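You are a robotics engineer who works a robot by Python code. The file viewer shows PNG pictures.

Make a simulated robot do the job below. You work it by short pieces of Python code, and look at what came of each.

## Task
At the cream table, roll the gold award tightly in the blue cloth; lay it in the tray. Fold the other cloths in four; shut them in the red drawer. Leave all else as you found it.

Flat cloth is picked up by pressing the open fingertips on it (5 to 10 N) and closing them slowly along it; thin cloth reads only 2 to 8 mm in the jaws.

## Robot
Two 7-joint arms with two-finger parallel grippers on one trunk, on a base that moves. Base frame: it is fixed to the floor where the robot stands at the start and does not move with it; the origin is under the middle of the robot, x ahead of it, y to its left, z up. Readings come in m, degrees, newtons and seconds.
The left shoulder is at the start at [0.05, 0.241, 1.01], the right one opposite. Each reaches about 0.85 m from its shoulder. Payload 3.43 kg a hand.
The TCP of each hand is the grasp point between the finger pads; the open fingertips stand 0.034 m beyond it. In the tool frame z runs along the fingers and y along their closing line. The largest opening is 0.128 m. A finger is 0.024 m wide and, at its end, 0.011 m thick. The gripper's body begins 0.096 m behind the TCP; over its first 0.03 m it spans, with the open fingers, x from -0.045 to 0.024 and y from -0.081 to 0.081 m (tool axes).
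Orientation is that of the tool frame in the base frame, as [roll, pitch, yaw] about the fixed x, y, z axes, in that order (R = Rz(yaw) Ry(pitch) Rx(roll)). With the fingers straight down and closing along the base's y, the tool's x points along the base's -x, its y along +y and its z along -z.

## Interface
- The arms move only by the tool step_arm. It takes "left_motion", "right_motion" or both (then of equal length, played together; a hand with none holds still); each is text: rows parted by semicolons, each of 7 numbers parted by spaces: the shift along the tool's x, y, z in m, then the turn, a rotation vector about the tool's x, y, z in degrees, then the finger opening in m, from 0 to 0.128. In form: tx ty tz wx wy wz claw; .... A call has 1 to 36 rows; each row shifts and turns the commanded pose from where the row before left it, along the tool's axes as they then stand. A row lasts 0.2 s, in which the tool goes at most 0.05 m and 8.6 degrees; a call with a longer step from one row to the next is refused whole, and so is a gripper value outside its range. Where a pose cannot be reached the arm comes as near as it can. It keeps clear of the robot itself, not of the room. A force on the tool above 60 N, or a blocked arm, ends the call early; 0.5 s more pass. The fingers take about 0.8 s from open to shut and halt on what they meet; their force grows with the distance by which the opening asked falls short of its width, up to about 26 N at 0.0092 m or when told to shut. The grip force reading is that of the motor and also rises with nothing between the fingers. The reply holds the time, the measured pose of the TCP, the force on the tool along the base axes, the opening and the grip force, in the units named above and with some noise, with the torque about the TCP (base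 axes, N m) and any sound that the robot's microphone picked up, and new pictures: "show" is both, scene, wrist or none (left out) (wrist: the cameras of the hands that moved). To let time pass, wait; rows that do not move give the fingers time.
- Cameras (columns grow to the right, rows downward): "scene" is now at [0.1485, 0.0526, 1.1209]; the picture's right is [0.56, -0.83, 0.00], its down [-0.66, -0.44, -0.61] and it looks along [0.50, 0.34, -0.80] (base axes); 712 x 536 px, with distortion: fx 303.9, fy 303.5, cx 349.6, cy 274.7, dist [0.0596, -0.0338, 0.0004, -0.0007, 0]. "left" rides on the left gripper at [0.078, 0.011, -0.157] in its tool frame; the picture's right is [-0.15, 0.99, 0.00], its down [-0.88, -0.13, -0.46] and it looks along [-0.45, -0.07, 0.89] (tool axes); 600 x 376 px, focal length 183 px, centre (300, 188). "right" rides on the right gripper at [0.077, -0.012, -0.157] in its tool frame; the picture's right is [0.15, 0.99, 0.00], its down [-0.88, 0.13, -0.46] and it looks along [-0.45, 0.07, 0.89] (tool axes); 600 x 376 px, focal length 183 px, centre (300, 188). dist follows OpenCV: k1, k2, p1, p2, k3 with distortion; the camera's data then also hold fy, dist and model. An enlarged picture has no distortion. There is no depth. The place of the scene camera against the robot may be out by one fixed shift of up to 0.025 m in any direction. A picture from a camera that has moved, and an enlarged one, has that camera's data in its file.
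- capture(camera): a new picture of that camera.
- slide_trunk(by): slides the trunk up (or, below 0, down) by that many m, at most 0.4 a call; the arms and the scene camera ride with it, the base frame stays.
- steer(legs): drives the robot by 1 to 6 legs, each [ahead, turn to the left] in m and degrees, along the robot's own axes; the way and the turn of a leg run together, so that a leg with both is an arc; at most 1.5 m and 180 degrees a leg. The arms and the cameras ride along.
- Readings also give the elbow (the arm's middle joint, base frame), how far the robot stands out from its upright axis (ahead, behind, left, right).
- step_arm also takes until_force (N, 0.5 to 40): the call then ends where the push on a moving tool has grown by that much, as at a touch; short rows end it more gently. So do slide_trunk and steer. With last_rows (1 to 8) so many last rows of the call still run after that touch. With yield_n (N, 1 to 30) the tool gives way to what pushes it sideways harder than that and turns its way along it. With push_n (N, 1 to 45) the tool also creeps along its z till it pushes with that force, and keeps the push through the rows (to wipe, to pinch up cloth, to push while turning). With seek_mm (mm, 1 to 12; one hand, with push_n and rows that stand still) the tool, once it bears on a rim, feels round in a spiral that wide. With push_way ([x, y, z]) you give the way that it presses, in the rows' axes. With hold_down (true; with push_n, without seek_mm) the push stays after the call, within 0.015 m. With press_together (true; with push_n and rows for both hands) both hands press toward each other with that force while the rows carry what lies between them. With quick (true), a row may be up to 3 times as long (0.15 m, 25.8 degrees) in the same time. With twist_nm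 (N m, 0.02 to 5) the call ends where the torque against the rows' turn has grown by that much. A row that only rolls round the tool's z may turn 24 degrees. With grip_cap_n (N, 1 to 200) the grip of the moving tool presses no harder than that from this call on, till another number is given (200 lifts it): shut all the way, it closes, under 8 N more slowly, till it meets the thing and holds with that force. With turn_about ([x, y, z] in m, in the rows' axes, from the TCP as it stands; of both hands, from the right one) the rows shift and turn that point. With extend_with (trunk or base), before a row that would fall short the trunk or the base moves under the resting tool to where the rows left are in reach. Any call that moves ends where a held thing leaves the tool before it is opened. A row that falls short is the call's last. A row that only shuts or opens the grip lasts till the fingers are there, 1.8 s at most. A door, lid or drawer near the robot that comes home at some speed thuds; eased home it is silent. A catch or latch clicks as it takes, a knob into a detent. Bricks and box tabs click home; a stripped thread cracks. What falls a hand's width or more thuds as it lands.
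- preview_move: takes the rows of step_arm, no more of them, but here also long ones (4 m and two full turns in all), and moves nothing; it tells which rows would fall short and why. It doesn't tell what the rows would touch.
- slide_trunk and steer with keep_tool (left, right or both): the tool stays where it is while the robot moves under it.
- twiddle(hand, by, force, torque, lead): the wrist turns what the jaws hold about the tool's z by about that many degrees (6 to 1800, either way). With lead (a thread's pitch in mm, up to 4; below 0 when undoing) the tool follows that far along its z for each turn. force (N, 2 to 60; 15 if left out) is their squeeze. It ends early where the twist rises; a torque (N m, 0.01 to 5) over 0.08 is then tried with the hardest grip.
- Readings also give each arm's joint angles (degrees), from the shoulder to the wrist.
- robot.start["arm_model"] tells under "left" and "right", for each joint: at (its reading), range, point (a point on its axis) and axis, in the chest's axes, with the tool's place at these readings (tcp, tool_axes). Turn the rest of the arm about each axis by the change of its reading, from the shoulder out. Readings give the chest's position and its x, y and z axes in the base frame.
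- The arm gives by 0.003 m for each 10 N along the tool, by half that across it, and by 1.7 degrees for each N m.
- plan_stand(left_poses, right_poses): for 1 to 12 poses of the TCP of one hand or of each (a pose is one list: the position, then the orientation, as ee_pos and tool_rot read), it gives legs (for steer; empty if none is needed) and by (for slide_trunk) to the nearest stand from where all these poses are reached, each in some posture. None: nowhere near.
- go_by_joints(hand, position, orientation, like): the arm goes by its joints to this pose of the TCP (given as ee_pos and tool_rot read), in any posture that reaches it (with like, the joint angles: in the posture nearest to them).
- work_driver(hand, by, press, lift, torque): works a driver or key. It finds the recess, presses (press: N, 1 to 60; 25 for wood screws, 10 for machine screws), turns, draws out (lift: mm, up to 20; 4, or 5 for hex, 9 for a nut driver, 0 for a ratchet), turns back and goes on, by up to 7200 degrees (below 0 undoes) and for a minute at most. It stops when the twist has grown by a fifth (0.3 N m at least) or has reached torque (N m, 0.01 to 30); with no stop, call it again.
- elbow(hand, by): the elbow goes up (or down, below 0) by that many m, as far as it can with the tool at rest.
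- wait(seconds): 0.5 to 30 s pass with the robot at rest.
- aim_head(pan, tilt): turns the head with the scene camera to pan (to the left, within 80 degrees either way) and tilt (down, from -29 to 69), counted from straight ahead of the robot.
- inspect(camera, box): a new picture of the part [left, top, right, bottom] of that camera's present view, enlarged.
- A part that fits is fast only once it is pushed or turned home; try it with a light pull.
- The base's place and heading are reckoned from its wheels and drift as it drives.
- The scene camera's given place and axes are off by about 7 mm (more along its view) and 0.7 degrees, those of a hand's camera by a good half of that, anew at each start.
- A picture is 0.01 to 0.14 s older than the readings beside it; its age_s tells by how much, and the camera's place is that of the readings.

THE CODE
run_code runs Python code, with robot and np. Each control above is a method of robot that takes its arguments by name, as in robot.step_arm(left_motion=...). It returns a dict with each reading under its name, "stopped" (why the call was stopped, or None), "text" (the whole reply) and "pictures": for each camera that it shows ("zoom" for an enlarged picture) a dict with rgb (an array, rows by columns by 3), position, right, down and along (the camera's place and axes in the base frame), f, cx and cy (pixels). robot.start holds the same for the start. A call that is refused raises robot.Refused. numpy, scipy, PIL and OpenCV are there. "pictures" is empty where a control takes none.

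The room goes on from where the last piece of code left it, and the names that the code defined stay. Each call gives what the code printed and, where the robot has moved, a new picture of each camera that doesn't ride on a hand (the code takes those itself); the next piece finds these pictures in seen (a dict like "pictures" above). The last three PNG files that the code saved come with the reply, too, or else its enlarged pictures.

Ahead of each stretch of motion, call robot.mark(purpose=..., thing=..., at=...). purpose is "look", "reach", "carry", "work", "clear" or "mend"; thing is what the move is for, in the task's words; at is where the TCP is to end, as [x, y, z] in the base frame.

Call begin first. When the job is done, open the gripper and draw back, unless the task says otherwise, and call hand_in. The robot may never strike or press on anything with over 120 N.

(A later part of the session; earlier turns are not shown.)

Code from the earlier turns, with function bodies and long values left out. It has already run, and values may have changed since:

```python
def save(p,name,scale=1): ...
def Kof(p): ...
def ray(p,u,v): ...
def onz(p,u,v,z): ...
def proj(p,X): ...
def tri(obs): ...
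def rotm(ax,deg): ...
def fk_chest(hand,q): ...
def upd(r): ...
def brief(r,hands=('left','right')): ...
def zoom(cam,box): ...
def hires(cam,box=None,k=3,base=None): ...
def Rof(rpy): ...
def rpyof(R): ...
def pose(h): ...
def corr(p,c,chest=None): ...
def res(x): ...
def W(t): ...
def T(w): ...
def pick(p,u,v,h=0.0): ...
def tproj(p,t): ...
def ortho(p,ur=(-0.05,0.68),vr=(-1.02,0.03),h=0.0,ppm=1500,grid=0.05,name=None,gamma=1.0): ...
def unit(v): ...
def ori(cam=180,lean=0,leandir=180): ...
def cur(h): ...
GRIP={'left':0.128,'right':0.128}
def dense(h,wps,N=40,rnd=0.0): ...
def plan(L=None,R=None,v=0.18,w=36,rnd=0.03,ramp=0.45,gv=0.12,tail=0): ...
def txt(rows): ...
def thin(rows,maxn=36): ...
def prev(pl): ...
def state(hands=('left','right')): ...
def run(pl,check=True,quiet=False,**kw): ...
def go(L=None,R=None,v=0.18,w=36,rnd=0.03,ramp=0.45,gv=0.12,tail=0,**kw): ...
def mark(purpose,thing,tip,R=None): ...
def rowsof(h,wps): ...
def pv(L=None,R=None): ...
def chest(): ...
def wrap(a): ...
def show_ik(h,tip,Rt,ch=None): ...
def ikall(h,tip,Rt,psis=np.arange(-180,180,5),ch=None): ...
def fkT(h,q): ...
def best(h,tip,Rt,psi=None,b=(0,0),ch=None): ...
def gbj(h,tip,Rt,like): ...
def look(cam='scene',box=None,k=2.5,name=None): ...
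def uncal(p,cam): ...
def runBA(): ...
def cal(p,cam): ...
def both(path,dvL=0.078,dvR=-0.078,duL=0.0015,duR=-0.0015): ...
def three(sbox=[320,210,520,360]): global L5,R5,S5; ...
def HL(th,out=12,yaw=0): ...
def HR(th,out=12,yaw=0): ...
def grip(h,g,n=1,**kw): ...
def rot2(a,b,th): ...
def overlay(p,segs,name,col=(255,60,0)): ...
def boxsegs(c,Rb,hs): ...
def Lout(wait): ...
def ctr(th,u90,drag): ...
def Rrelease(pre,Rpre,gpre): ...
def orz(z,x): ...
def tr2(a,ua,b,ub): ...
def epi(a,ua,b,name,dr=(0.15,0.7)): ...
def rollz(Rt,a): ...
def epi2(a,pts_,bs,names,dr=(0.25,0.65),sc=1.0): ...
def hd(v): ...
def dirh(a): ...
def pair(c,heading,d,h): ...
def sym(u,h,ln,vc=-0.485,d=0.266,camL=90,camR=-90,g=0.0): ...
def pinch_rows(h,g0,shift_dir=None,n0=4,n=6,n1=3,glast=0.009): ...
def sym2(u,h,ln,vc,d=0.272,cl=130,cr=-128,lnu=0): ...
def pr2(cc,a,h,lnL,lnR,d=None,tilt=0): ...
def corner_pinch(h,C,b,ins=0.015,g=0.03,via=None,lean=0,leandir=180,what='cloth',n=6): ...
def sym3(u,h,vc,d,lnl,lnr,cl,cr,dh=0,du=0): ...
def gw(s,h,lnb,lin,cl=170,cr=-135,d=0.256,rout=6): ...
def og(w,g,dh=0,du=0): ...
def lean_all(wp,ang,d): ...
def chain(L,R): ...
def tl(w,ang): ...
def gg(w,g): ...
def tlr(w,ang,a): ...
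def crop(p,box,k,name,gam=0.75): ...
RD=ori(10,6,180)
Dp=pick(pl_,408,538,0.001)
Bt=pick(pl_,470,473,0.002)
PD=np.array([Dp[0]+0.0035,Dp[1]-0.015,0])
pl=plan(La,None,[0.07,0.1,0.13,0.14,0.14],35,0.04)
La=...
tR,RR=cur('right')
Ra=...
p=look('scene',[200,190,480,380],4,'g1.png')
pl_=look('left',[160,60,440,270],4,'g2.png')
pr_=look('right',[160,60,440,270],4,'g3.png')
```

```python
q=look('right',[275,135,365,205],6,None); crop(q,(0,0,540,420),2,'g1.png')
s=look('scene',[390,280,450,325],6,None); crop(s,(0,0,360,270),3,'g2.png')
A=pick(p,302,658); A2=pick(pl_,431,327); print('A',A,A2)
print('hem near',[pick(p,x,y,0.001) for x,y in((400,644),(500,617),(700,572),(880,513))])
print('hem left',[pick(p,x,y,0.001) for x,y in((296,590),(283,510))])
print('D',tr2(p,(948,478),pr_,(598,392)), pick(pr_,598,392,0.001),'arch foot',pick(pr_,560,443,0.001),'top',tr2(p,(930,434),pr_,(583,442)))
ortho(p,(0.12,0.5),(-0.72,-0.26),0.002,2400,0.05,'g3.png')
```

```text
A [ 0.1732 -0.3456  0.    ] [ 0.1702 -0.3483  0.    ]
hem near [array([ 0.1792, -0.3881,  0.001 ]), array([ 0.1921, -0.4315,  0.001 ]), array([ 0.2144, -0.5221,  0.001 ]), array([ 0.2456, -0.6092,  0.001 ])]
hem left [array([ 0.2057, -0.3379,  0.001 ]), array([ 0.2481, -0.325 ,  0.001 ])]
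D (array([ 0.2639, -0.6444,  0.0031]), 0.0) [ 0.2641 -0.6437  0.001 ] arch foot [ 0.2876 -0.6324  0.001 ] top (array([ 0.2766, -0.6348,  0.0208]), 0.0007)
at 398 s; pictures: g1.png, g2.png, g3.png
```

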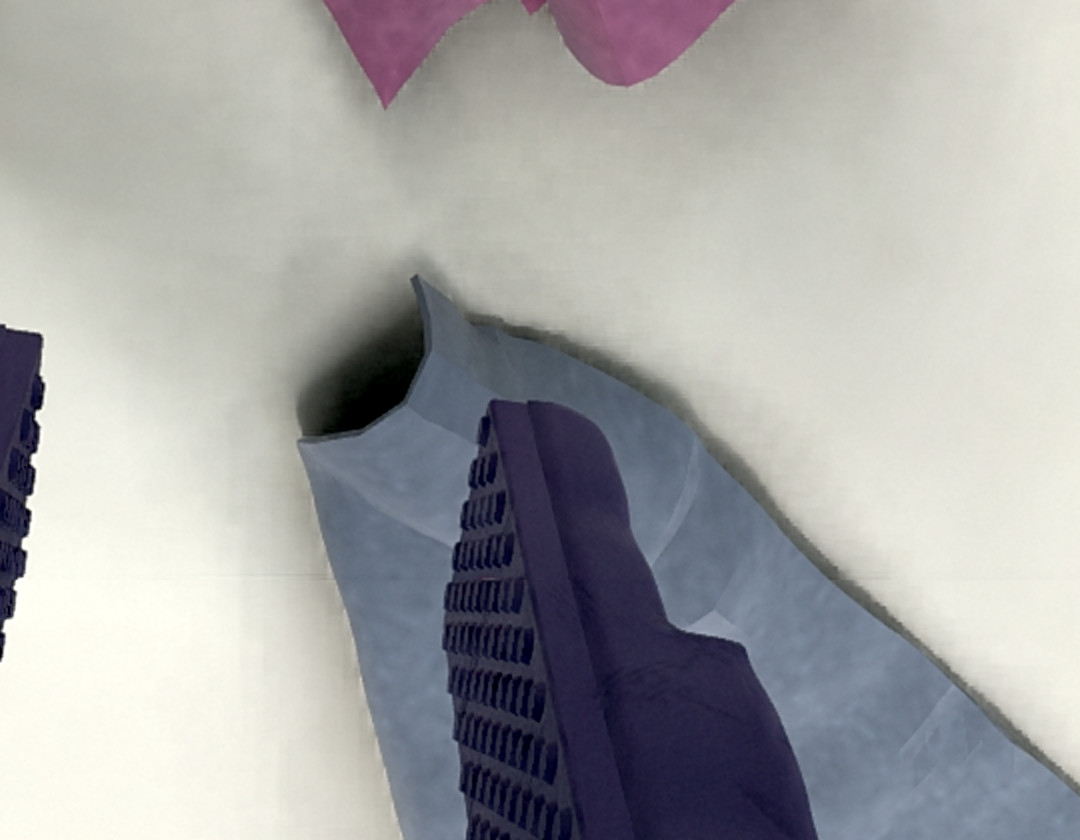

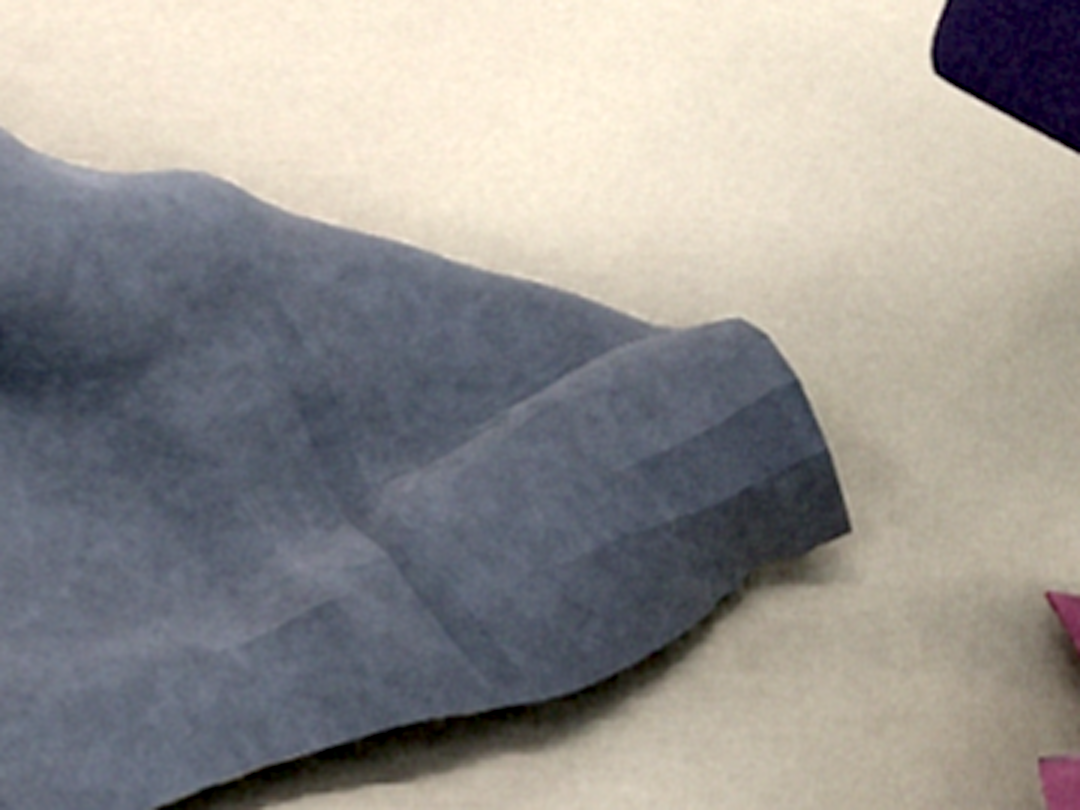

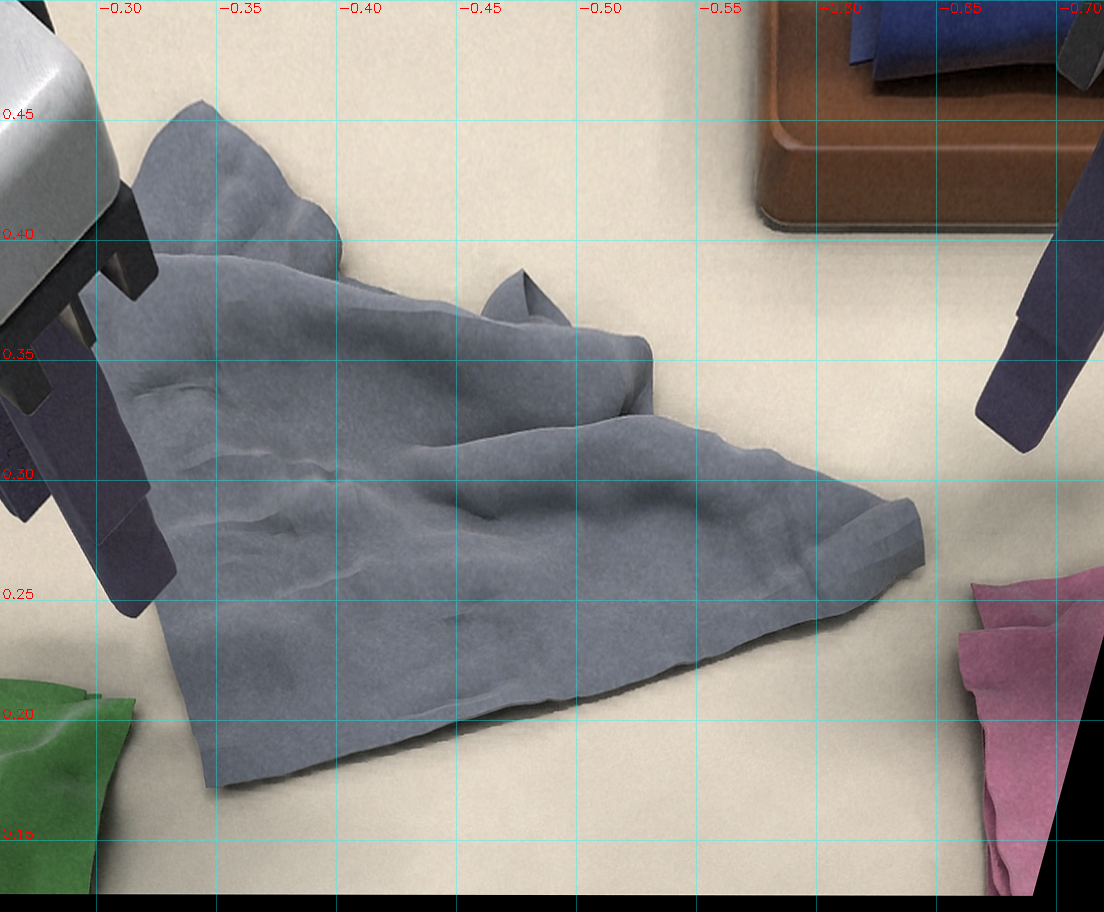

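```python
PA=np.array([0.172,-0.347,0])+dirh(-31)*0.021; RA=ori(149,0)
PD=np.array([0.2712,-0.6295,0]); RD=ori(-64,0)
La=[(PA+[0,0,0.045],RA,0.04),(PA+[0,0,0.005],RA,0.04)]
Ra=[(PD+[0,0,0.045],RD,0.04),(PD+[0,0,0.005],RD,0.04)]
mark('reach','gray cloth',PA,RA)
r=go(La,Ra,v=[0.15,0.07],w=42,rnd=0.012,quiet=True)
mark('work','gray cloth',PA,RA)
r=run({'left':pinch_rows('left',0.04),'right':pinch_rows('right',0.04)},push_n=7); GRIP['left']=GRIP['right']=0.0
pl_=look('left',[220,80,400,220],5,'g2.png')
pr_=look('right',[220,80,400,220],5,'g3.png')
```

```text
t=414.5 rows=13 stopped=None ["left joints allow a turn about the tool's z of: [210.0, -150.0]", "right joints allow a turn about the tool's z of: [250.0, -110.0]"]
 left: tip [ 0.1906 -0.3588  0.0008] z [ 0.01  0.   -1.  ] x [-0.86  0.51 -0.01] F [ 0.9 -0.4  5.3] w 0.0024 gf 14.0 q [66.1, 33.2, -78.9, 104.2, 69.9, -92.4, 37.4] elb [ 0.06 -0.09  0.26]
 right: tip [ 0.2718 -0.6293 -0.0001] z [ 0.    0.01 -1.  ] x [ 0.43 -0.9  -0.  ] F [-1.9 -1.   7.8] w 0.0046 gf 7.9 q [75.6, 30.9, -87.2, 85.5, 78.1, -84.1, -60.5] elb [ 0.09 -0.87  0.3 ]
at 415 s; pictures: scene, g2.png, g3.png
```

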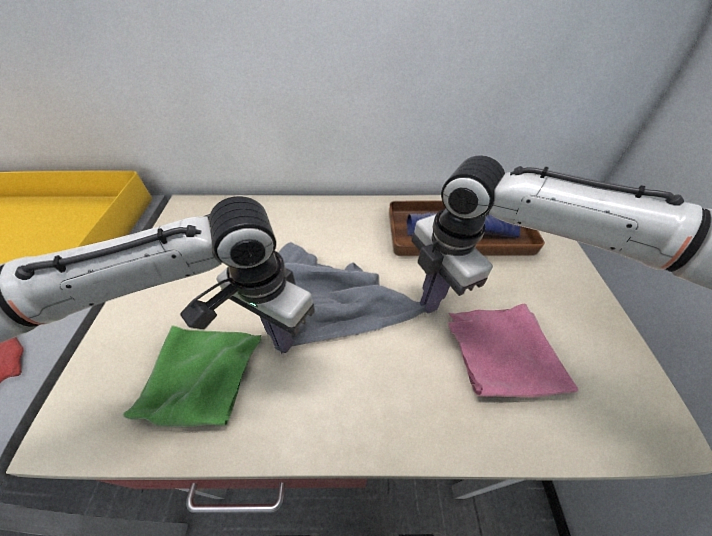

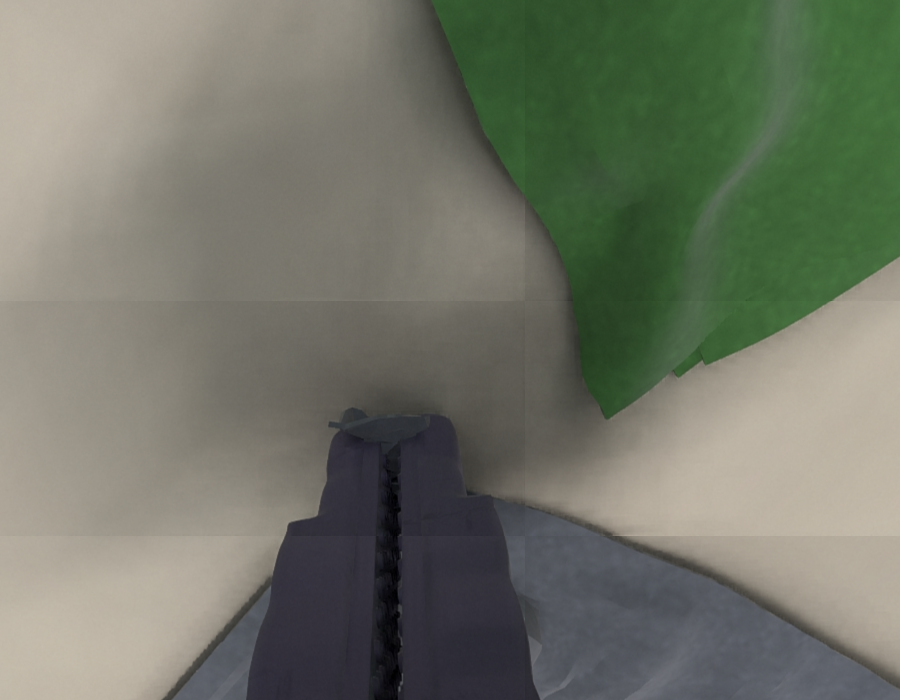

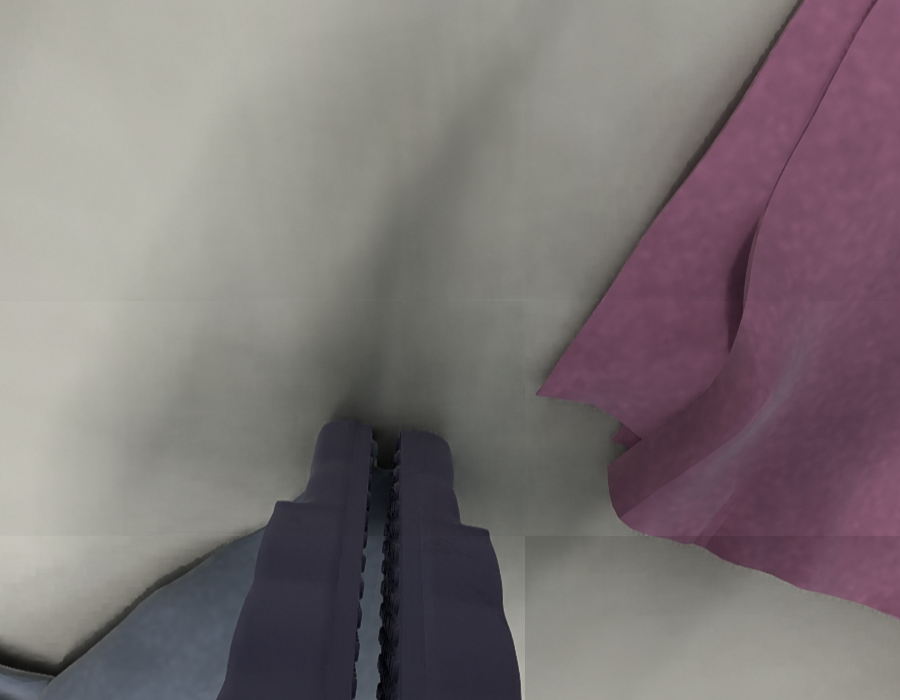

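```python
def hw(u,h,vc=-0.488,d=0.275,lnb=0,lo=0,cl=140,cr=-95,hdg=90):
    l,r_=pair([u,vc],hdg,d,h); B=rotm(dirh(hdg),-lnb)
    return (l,B@ori(cl,lo,90),0.0),(r_,B@ori(cr,lo,-90),0.0)
for lnb,lo in((0,10),(10,0),(10,10),(15,10),(20,0),(20,10),(0,25)):
    seq=[hw(0.235,0.08,-0.492,0.278,lnb/4,lo/4,146,-72,103),hw(0.25,0.2,lnb=lnb/2,lo=lo/2,cl=142,cr=-85,hdg=95),hw(0.26,0.335,lnb=lnb,lo=lo),hw(0.18,0.315,lnb=lnb,lo=lo)]
    print(lnb,lo,chain([s[0] for s in seq],[s[1] for s in seq])[:260])
```

```text
0 10 every row is in reach
10 0 every row is in reach
10 10 every row is in reach
15 10 every row is in reach
20 0 every row is in reach
20 10 every row is in reach
0 25 every row is in reach
at 415 s; pictures: scene
```

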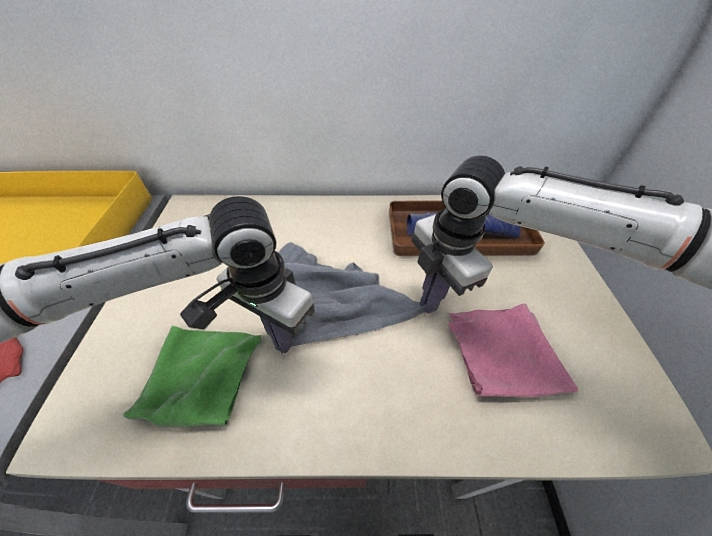

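```python
lnb,lo=10,8
seq=[hw(0.235,0.08,-0.492,0.279,lnb/4,lo/4,146,-72,103),hw(0.255,0.2,lnb=lnb/2,lo=lo/2,cl=143,cr=-85,hdg=95),hw(0.25,0.33,lnb=lnb,lo=lo),hw(0.19,0.335,lnb=lnb,lo=lo)]
mark('work','gray cloth',seq[-1][0][0],seq[-1][0][1])
r=go([s[0] for s in seq],[s[1] for s in seq],v=[0.1,0.15,0.15,0.09],w=30,tail=2)
p=look('scene',[160,20,560,400],2.6,'g1.png')
pl_=look('left',[160,60,440,290],3,'g2.png')
pr_=look('right',[160,60,440,290],3,'g3.png')
```

```text
t=418.6 rows=20 stopped=None ["left joints allow a turn about the tool's z of: [200.0, -150.0]", "right joints allow a turn about the tool's z of: [190.0, -160.0]"]
 left: tip [ 0.1914 -0.351   0.3315] z [ 0.17 -0.14 -0.98] x [-0.74  0.64 -0.21] F [ 2.8 -0.1 -0.8] w 0.0024 gf 13.6 q [112.2, 39.0, -74.6, 103.7, 108.7, -102.5, 29.2] elb [ 0.05 -0.06  0.47]
 right: tip [ 0.1905 -0.6251  0.3307] z [ 0.17  0.13 -0.98] x [-0.06 -0.99 -0.15] F [2.  2.2 1.7] w 0.0028 gf 2.9 q [111.3, 41.3, -73.2, 105.1, 108.4, -103.6, -16.0] elb [ 0.05 -0.91  0.46]
at 422 s; pictures: scene, g1.png, g2.png, g3.png
```

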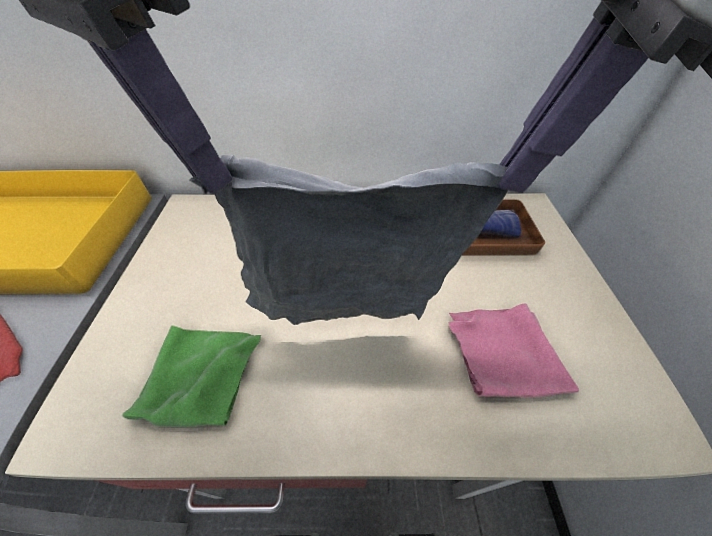

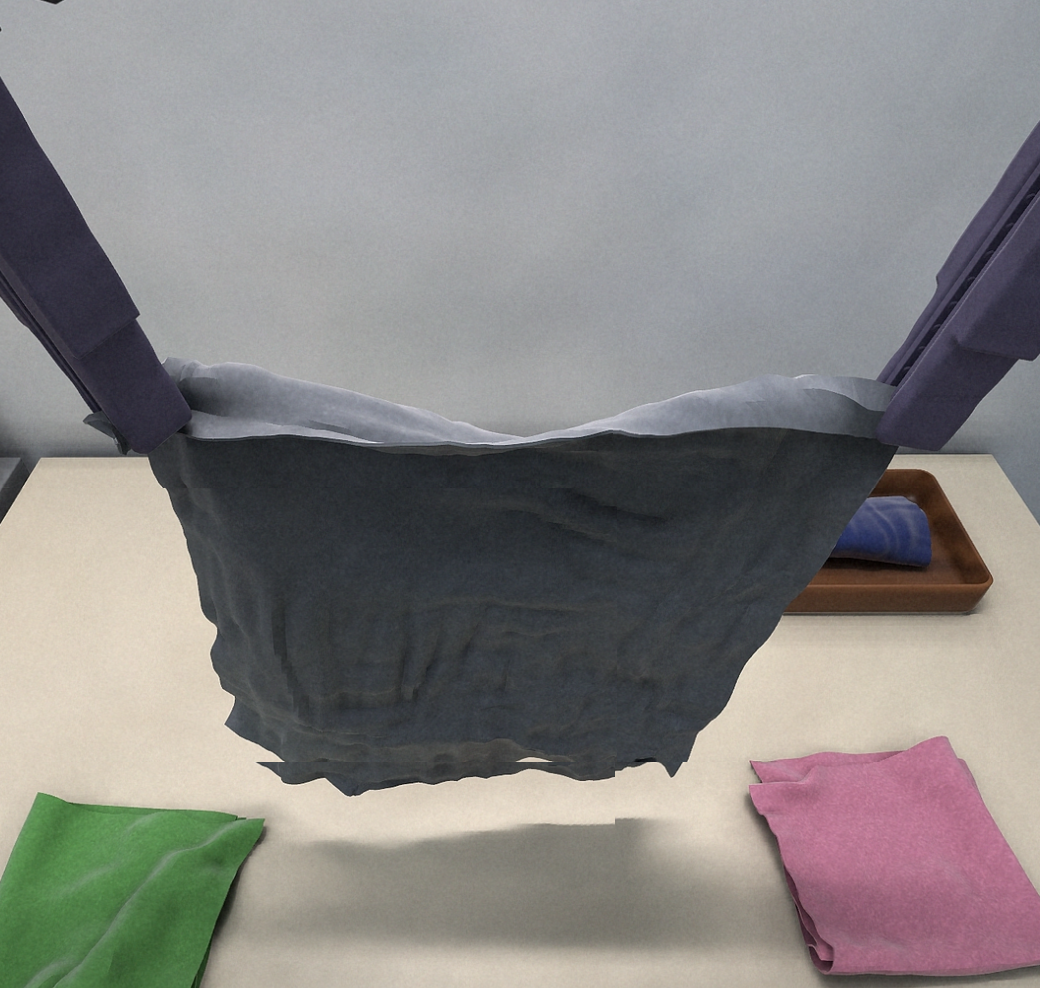

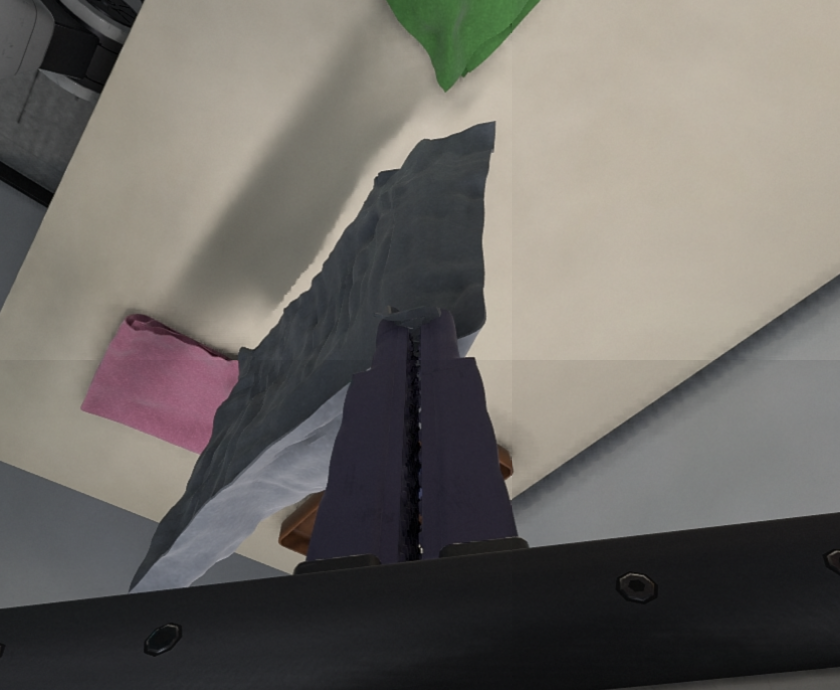

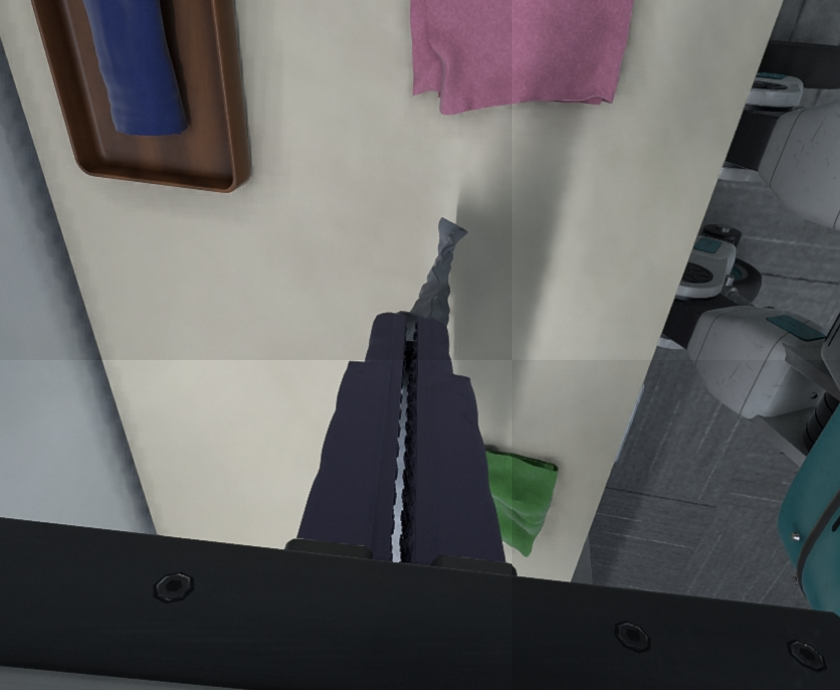

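```python
def hw2(u,h,vc,lnb,loL,loR,cl,cr,d=0.277,hdg=90):
    l,r_=pair([u,vc],hdg,d,h); B=rotm(dirh(hdg),-lnb)
    return (l,B@ori(cl,loL,90),0.0),(r_,B@ori(cr,loR,-90),0.0)
seq=[hw2(0.188,0.315,-0.503,10,6,8,143,-97),hw2(0.215,0.28,-0.505,10,4,7,146,-100),hw2(0.29,0.205,-0.505,10,-3,5,152,-105),hw2(0.365,0.125,-0.505,12,-8,3,158,-110)]
mark('work','gray cloth',seq[-1][0][0],seq[-1][0][1])
r=go([s[0] for s in seq],[s[1] for s in seq],v=[0.06,0.1,0.12,0.12],w=30)
p=look('scene',[220,150,500,380],4,'g1.png')
pl_=look('left',[160,30,440,290],3,'g2.png')
pr_=look('right',[160,30,440,290],3,'g3.png')
```

```text
t=425.5 rows=16 stopped=None ["left joints allow a turn about the tool's z of: [200.0, -140.0]", "right joints allow a turn about the tool's z of: [190.0, -150.0]"]
 left: tip [ 0.3657 -0.3667  0.1251] z [ 0.21  0.14 -0.97] x [-0.92  0.37 -0.14] F [ 0.4 -0.1  0.1] w 0.0024 gf 13.2 q [95.4, 15.8, -96.0, 70.1, 81.9, -87.1, 32.9] elb [ 0.12 -0.18  0.4 ]
 right: tip [ 0.3649 -0.6435  0.124 ] z [ 0.2   0.05 -0.98] x [-0.32 -0.94 -0.12] F [-0.5  1.   1. ] w 0.0028 gf 3.3 q [90.9, 31.1, -88.1, 78.5, 83.5, -82.3, -22.3] elb [ 0.09 -0.87  0.37]
at 426 s; pictures: scene, g1.png, g2.png, g3.png
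```

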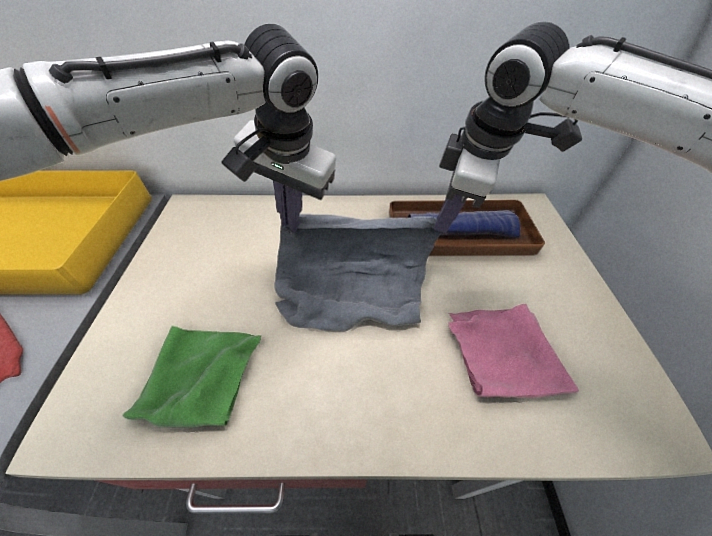

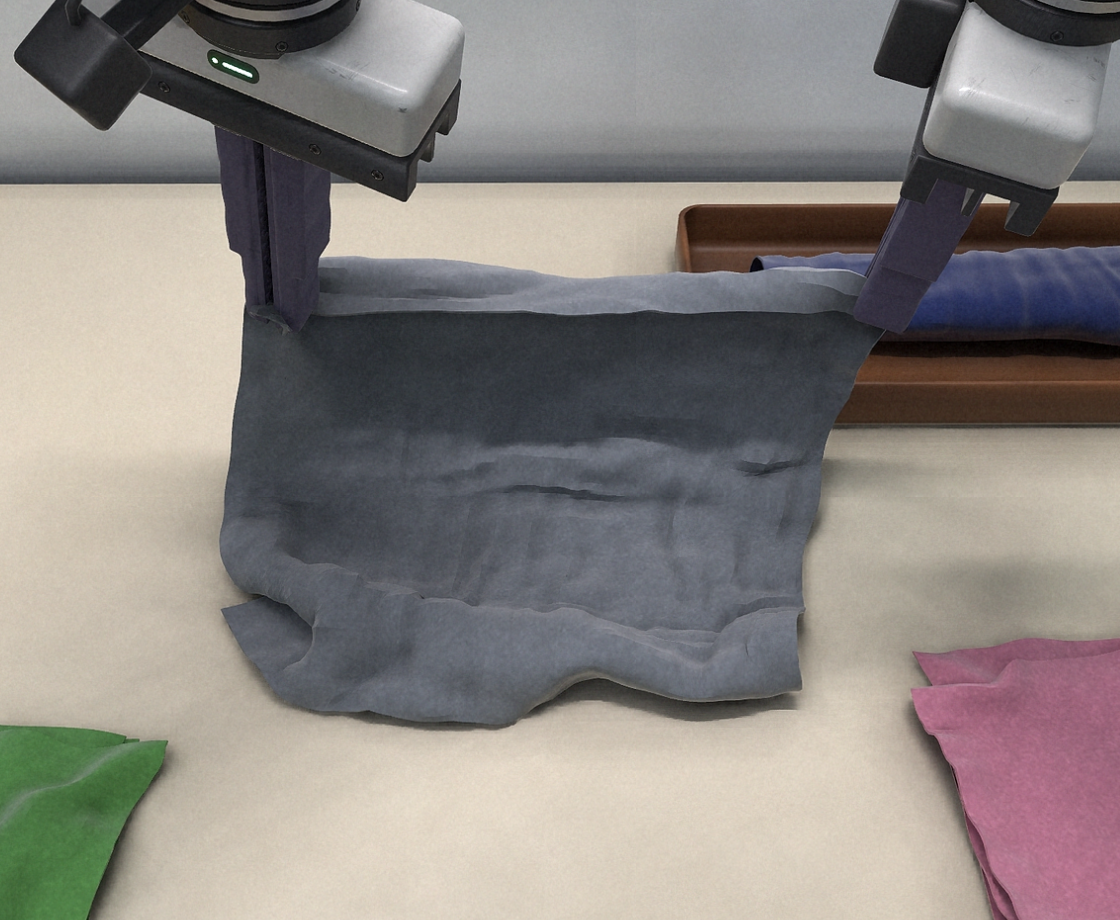

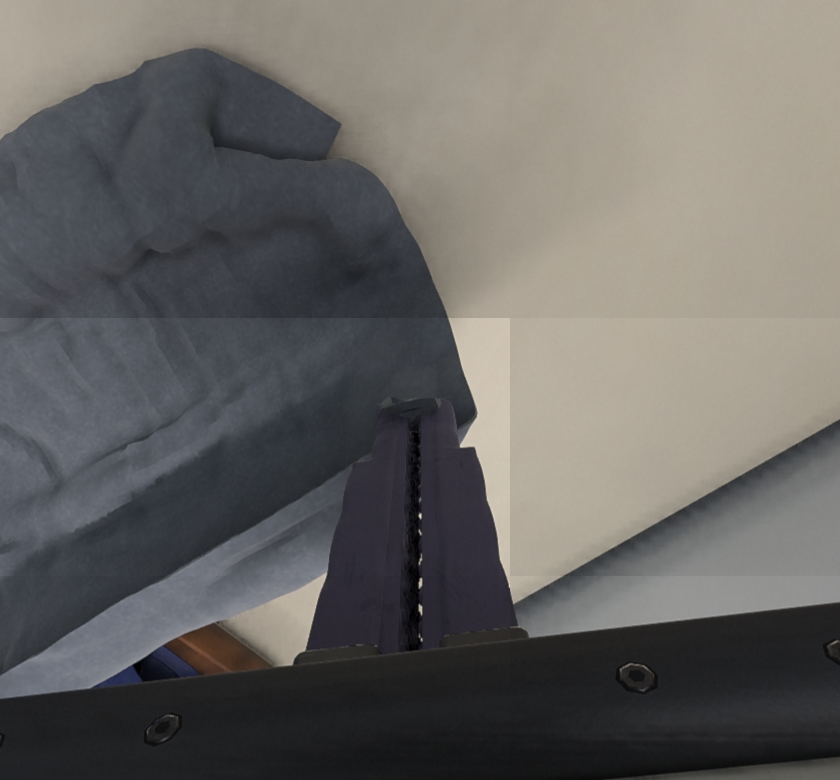

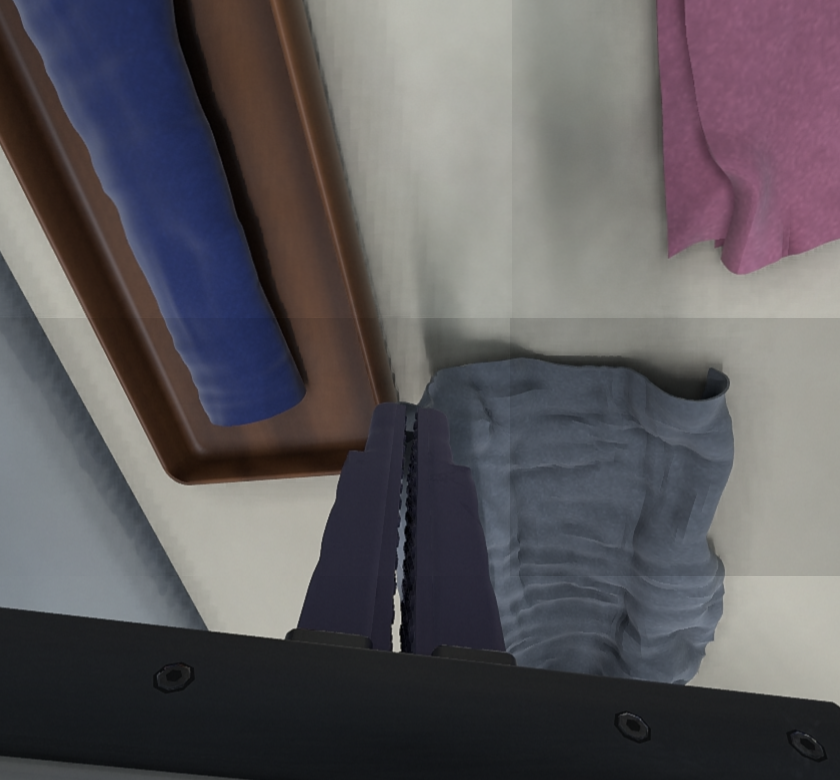

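```python
vc=-0.503
seq=[hw2(0.36,0.21,vc,13,-2,4,150,-103),hw2(0.342,0.305,vc,14,3,6,143,-97)]
mark('mend','gray cloth',seq[-1][0][0],seq[-1][0][1])
r=go([s[0] for s in seq],[s[1] for s in seq],v=0.12,w=30,quiet=True)
seq=[hw2(0.305,0.25,vc,10,2,5,142,-95),hw2(0.22,0.16,vc,6,0,3,140,-92),hw2(0.14,0.075,vc,2,-2,2,138,-88),hw2(0.095,0.03,vc,0,-3,0,137,-86)]
mark('mend','gray cloth',seq[-1][0][0],seq[-1][0][1])
r=go([s[0] for s in seq],[s[1] for s in seq],v=0.12,w=30)
p=look('scene',[220,220,500,470],4,'g1.png')
pl_=look('left',[160,30,440,290],3,'g2.png')
pr_=look('right',[100,30,440,290],3,'g3.png')
```

```text
t=432.7 rows=18 stopped=None ["left joints allow a turn about the tool's z of: [220.0, -130.0]", "right joints allow a turn about the tool's z of: [180.0, -160.0]"]
 left: tip [ 0.0959 -0.3642  0.0282] z [ 0.01  0.05 -1.  ] x [-0.73  0.68  0.03] F [ 0.8 -0.8  1.5] w 0.0024 gf 13.0 q [85.5, 34.5, -100.3, 124.5, 79.2, -84.5, 48.0] elb [ 0.08 -0.08  0.35]
 right: tip [ 0.0954 -0.6409  0.0285] z [ 0.  0. -1.] x [ 0.07 -1.   -0.  ] F [-0.3 -0.1  0.7] w 0.0028 gf 3.1 q [81.6, 46.9, -96.6, 129.2, 77.2, -83.7, -10.1] elb [ 0.04 -0.94  0.34]
at 433 s; pictures: scene, g1.png, g2.png, g3.png
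```

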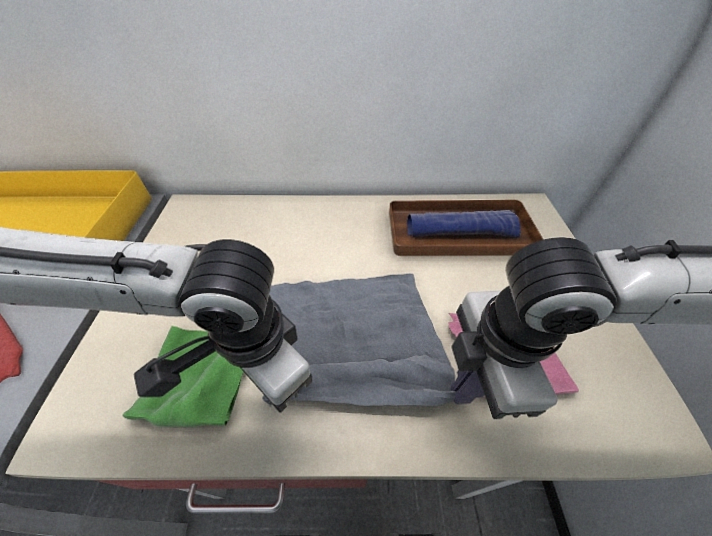

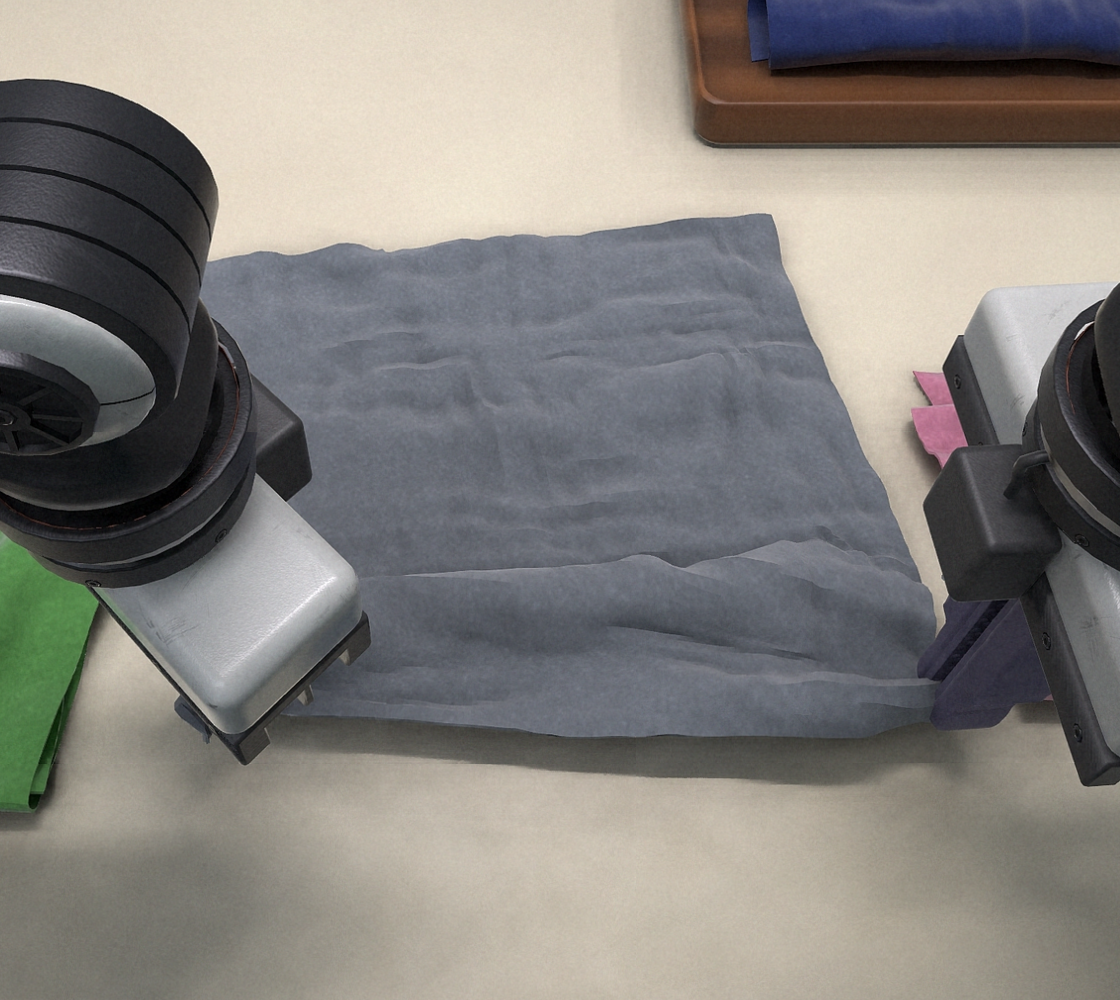

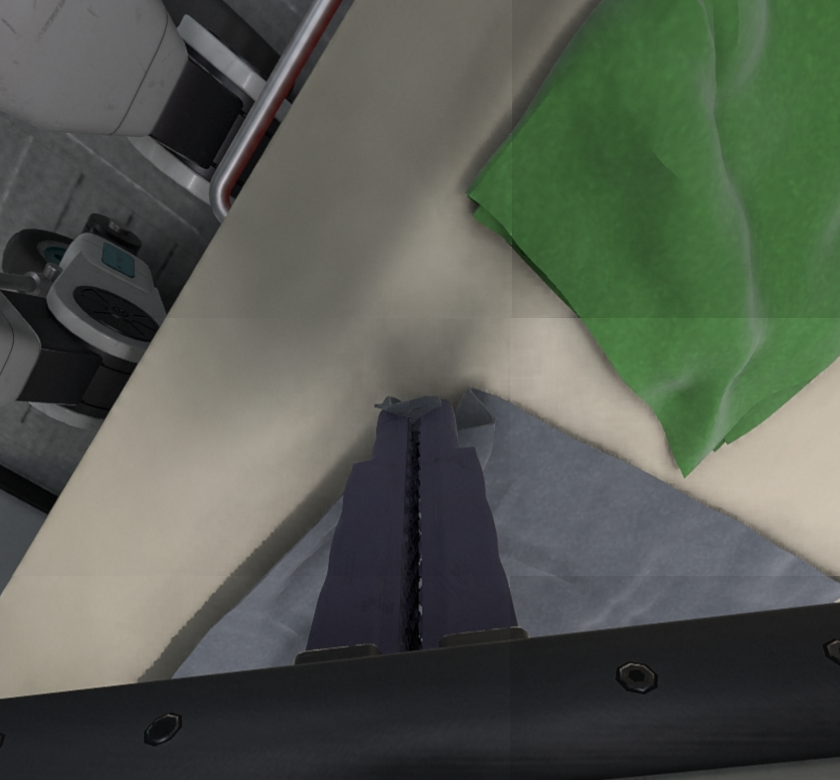

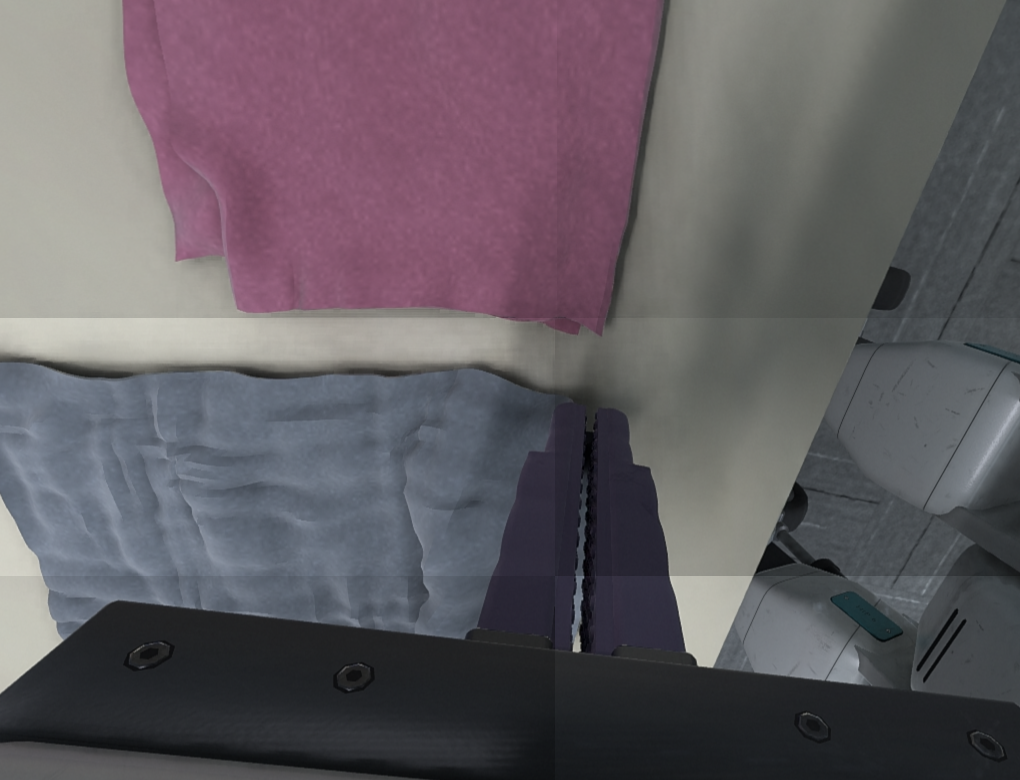

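```python
print('FR',pick(p,771,214,0.001),'far',[pick(p,x,y,0.001) for x,y in((500,237),(350,246),(210,262))])
print('right',[pick(p,x,y,0.002) for x,y in((812,340),(880,475),(933,600))])
print('left',[pick(pl_,x,y,0.002) for x,y in((472,388),(600,445),(700,500),(838,577))])
print('near',[pick(p,x,y,0.025) for x,y in((300,715),(560,735),(860,738))])
```

```text
FR [ 0.356  -0.6099  0.001 ] far [array([ 0.3409, -0.4657,  0.001 ]), array([ 0.3352, -0.3874,  0.001 ]), array([ 0.3249, -0.3159,  0.001 ])]
right [array([ 0.2748, -0.6191,  0.002 ]), array([ 0.2017, -0.6385,  0.002 ]), array([ 0.1436, -0.6497,  0.002 ])]
left [array([ 0.1086, -0.3434,  0.002 ]), array([ 0.1683, -0.3287,  0.002 ]), array([ 0.2242, -0.3193,  0.002 ]), array([ 0.3135, -0.305 ,  0.002 ])]
near [array([ 0.0898, -0.393 ,  0.025 ]), array([ 0.0824, -0.4912,  0.025 ]), array([ 0.0812, -0.6031,  0.025 ])]
at 433 s; pictures: none, as the robot has not moved
```

```python
La=[(np.array([0.065,-0.364,0.018]),ori(140,2,-90),0.0),(np.array([0.046,-0.364,0.008]),ori(142,0),0.0)]
Ra=[(np.array([0.078,-0.641,0.018]),ori(-84,0),0.0),(np.array([0.070,-0.641,0.008]),ori(-82,0),0.0)]
mark('work','gray cloth',La[-1][0],La[-1][1])
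r=go(La,Ra,v=0.07,w=30,quiet=True)
GRIP['left']=0.0024; GRIP['right']=0.0028
mark('clear','gray cloth',[0.16,-0.34,0.07],ori(98))
r=upd(robot.step_arm(left_motion='0 0 0 0 0 0 0.014; 0 0 0 0 0 0 0.028',right_motion='0 0 0 0 0 0 0.014; 0 0 0 0 0 0 0.028')); GRIP['left']=GRIP['right']=0.028
La=[(np.array([0.046,-0.364,0.045]),ori(138,0),0.032),(np.array([0.155,-0.325,0.085]),ori(98,4,90),0.044)]
Ra=[(np.array([0.070,-0.641,0.045]),ori(-82,0),0.032),(np.array([0.195,-0.635,0.085]),ori(-82,4,-90),0.044)]
mark('reach','gray cloth',La[-1][0],La[-1][1])
r=go(La,Ra,v=[0.12,0.16],w=40)
p=look('scene',[220,220,500,470],4,'g1.png')
pl_=look('left',[100,30,500,290],2.5,'g2.png')
pr_=look('right',[100,30,500,290],2.5,'g3.png')
```

```text
t=437.7 rows=9 stopped=None ["left joints allow a turn about the tool's z of: [160.0, -180.0]", "right joints allow a turn about the tool's z of: [200.0, -140.0]"]
 left: tip [ 0.1556 -0.324   0.0849] z [-0.   -0.08 -1.  ] x [-0.14  0.99 -0.07] F [-0.1  0.6 -0.4] w 0.0437 gf 0.1 q [90.8, 47.0, -94.1, 118.1, 90.3, -82.5, -11.3] elb [ 0.04 -0.03  0.37]
 right: tip [ 0.195  -0.6351  0.0852] z [-0.01  0.06 -1.  ] x [ 0.14 -0.99 -0.06] F [ 0.6 -1.2  1.2] w 0.0437 gf 0.0 q [86.6, 42.9, -88.8, 109.1, 89.0, -86.6, -31.5] elb [ 0.06 -0.92  0.36]
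at 438 s; pictures: scene, g1.png, g2.png, g3.png
```

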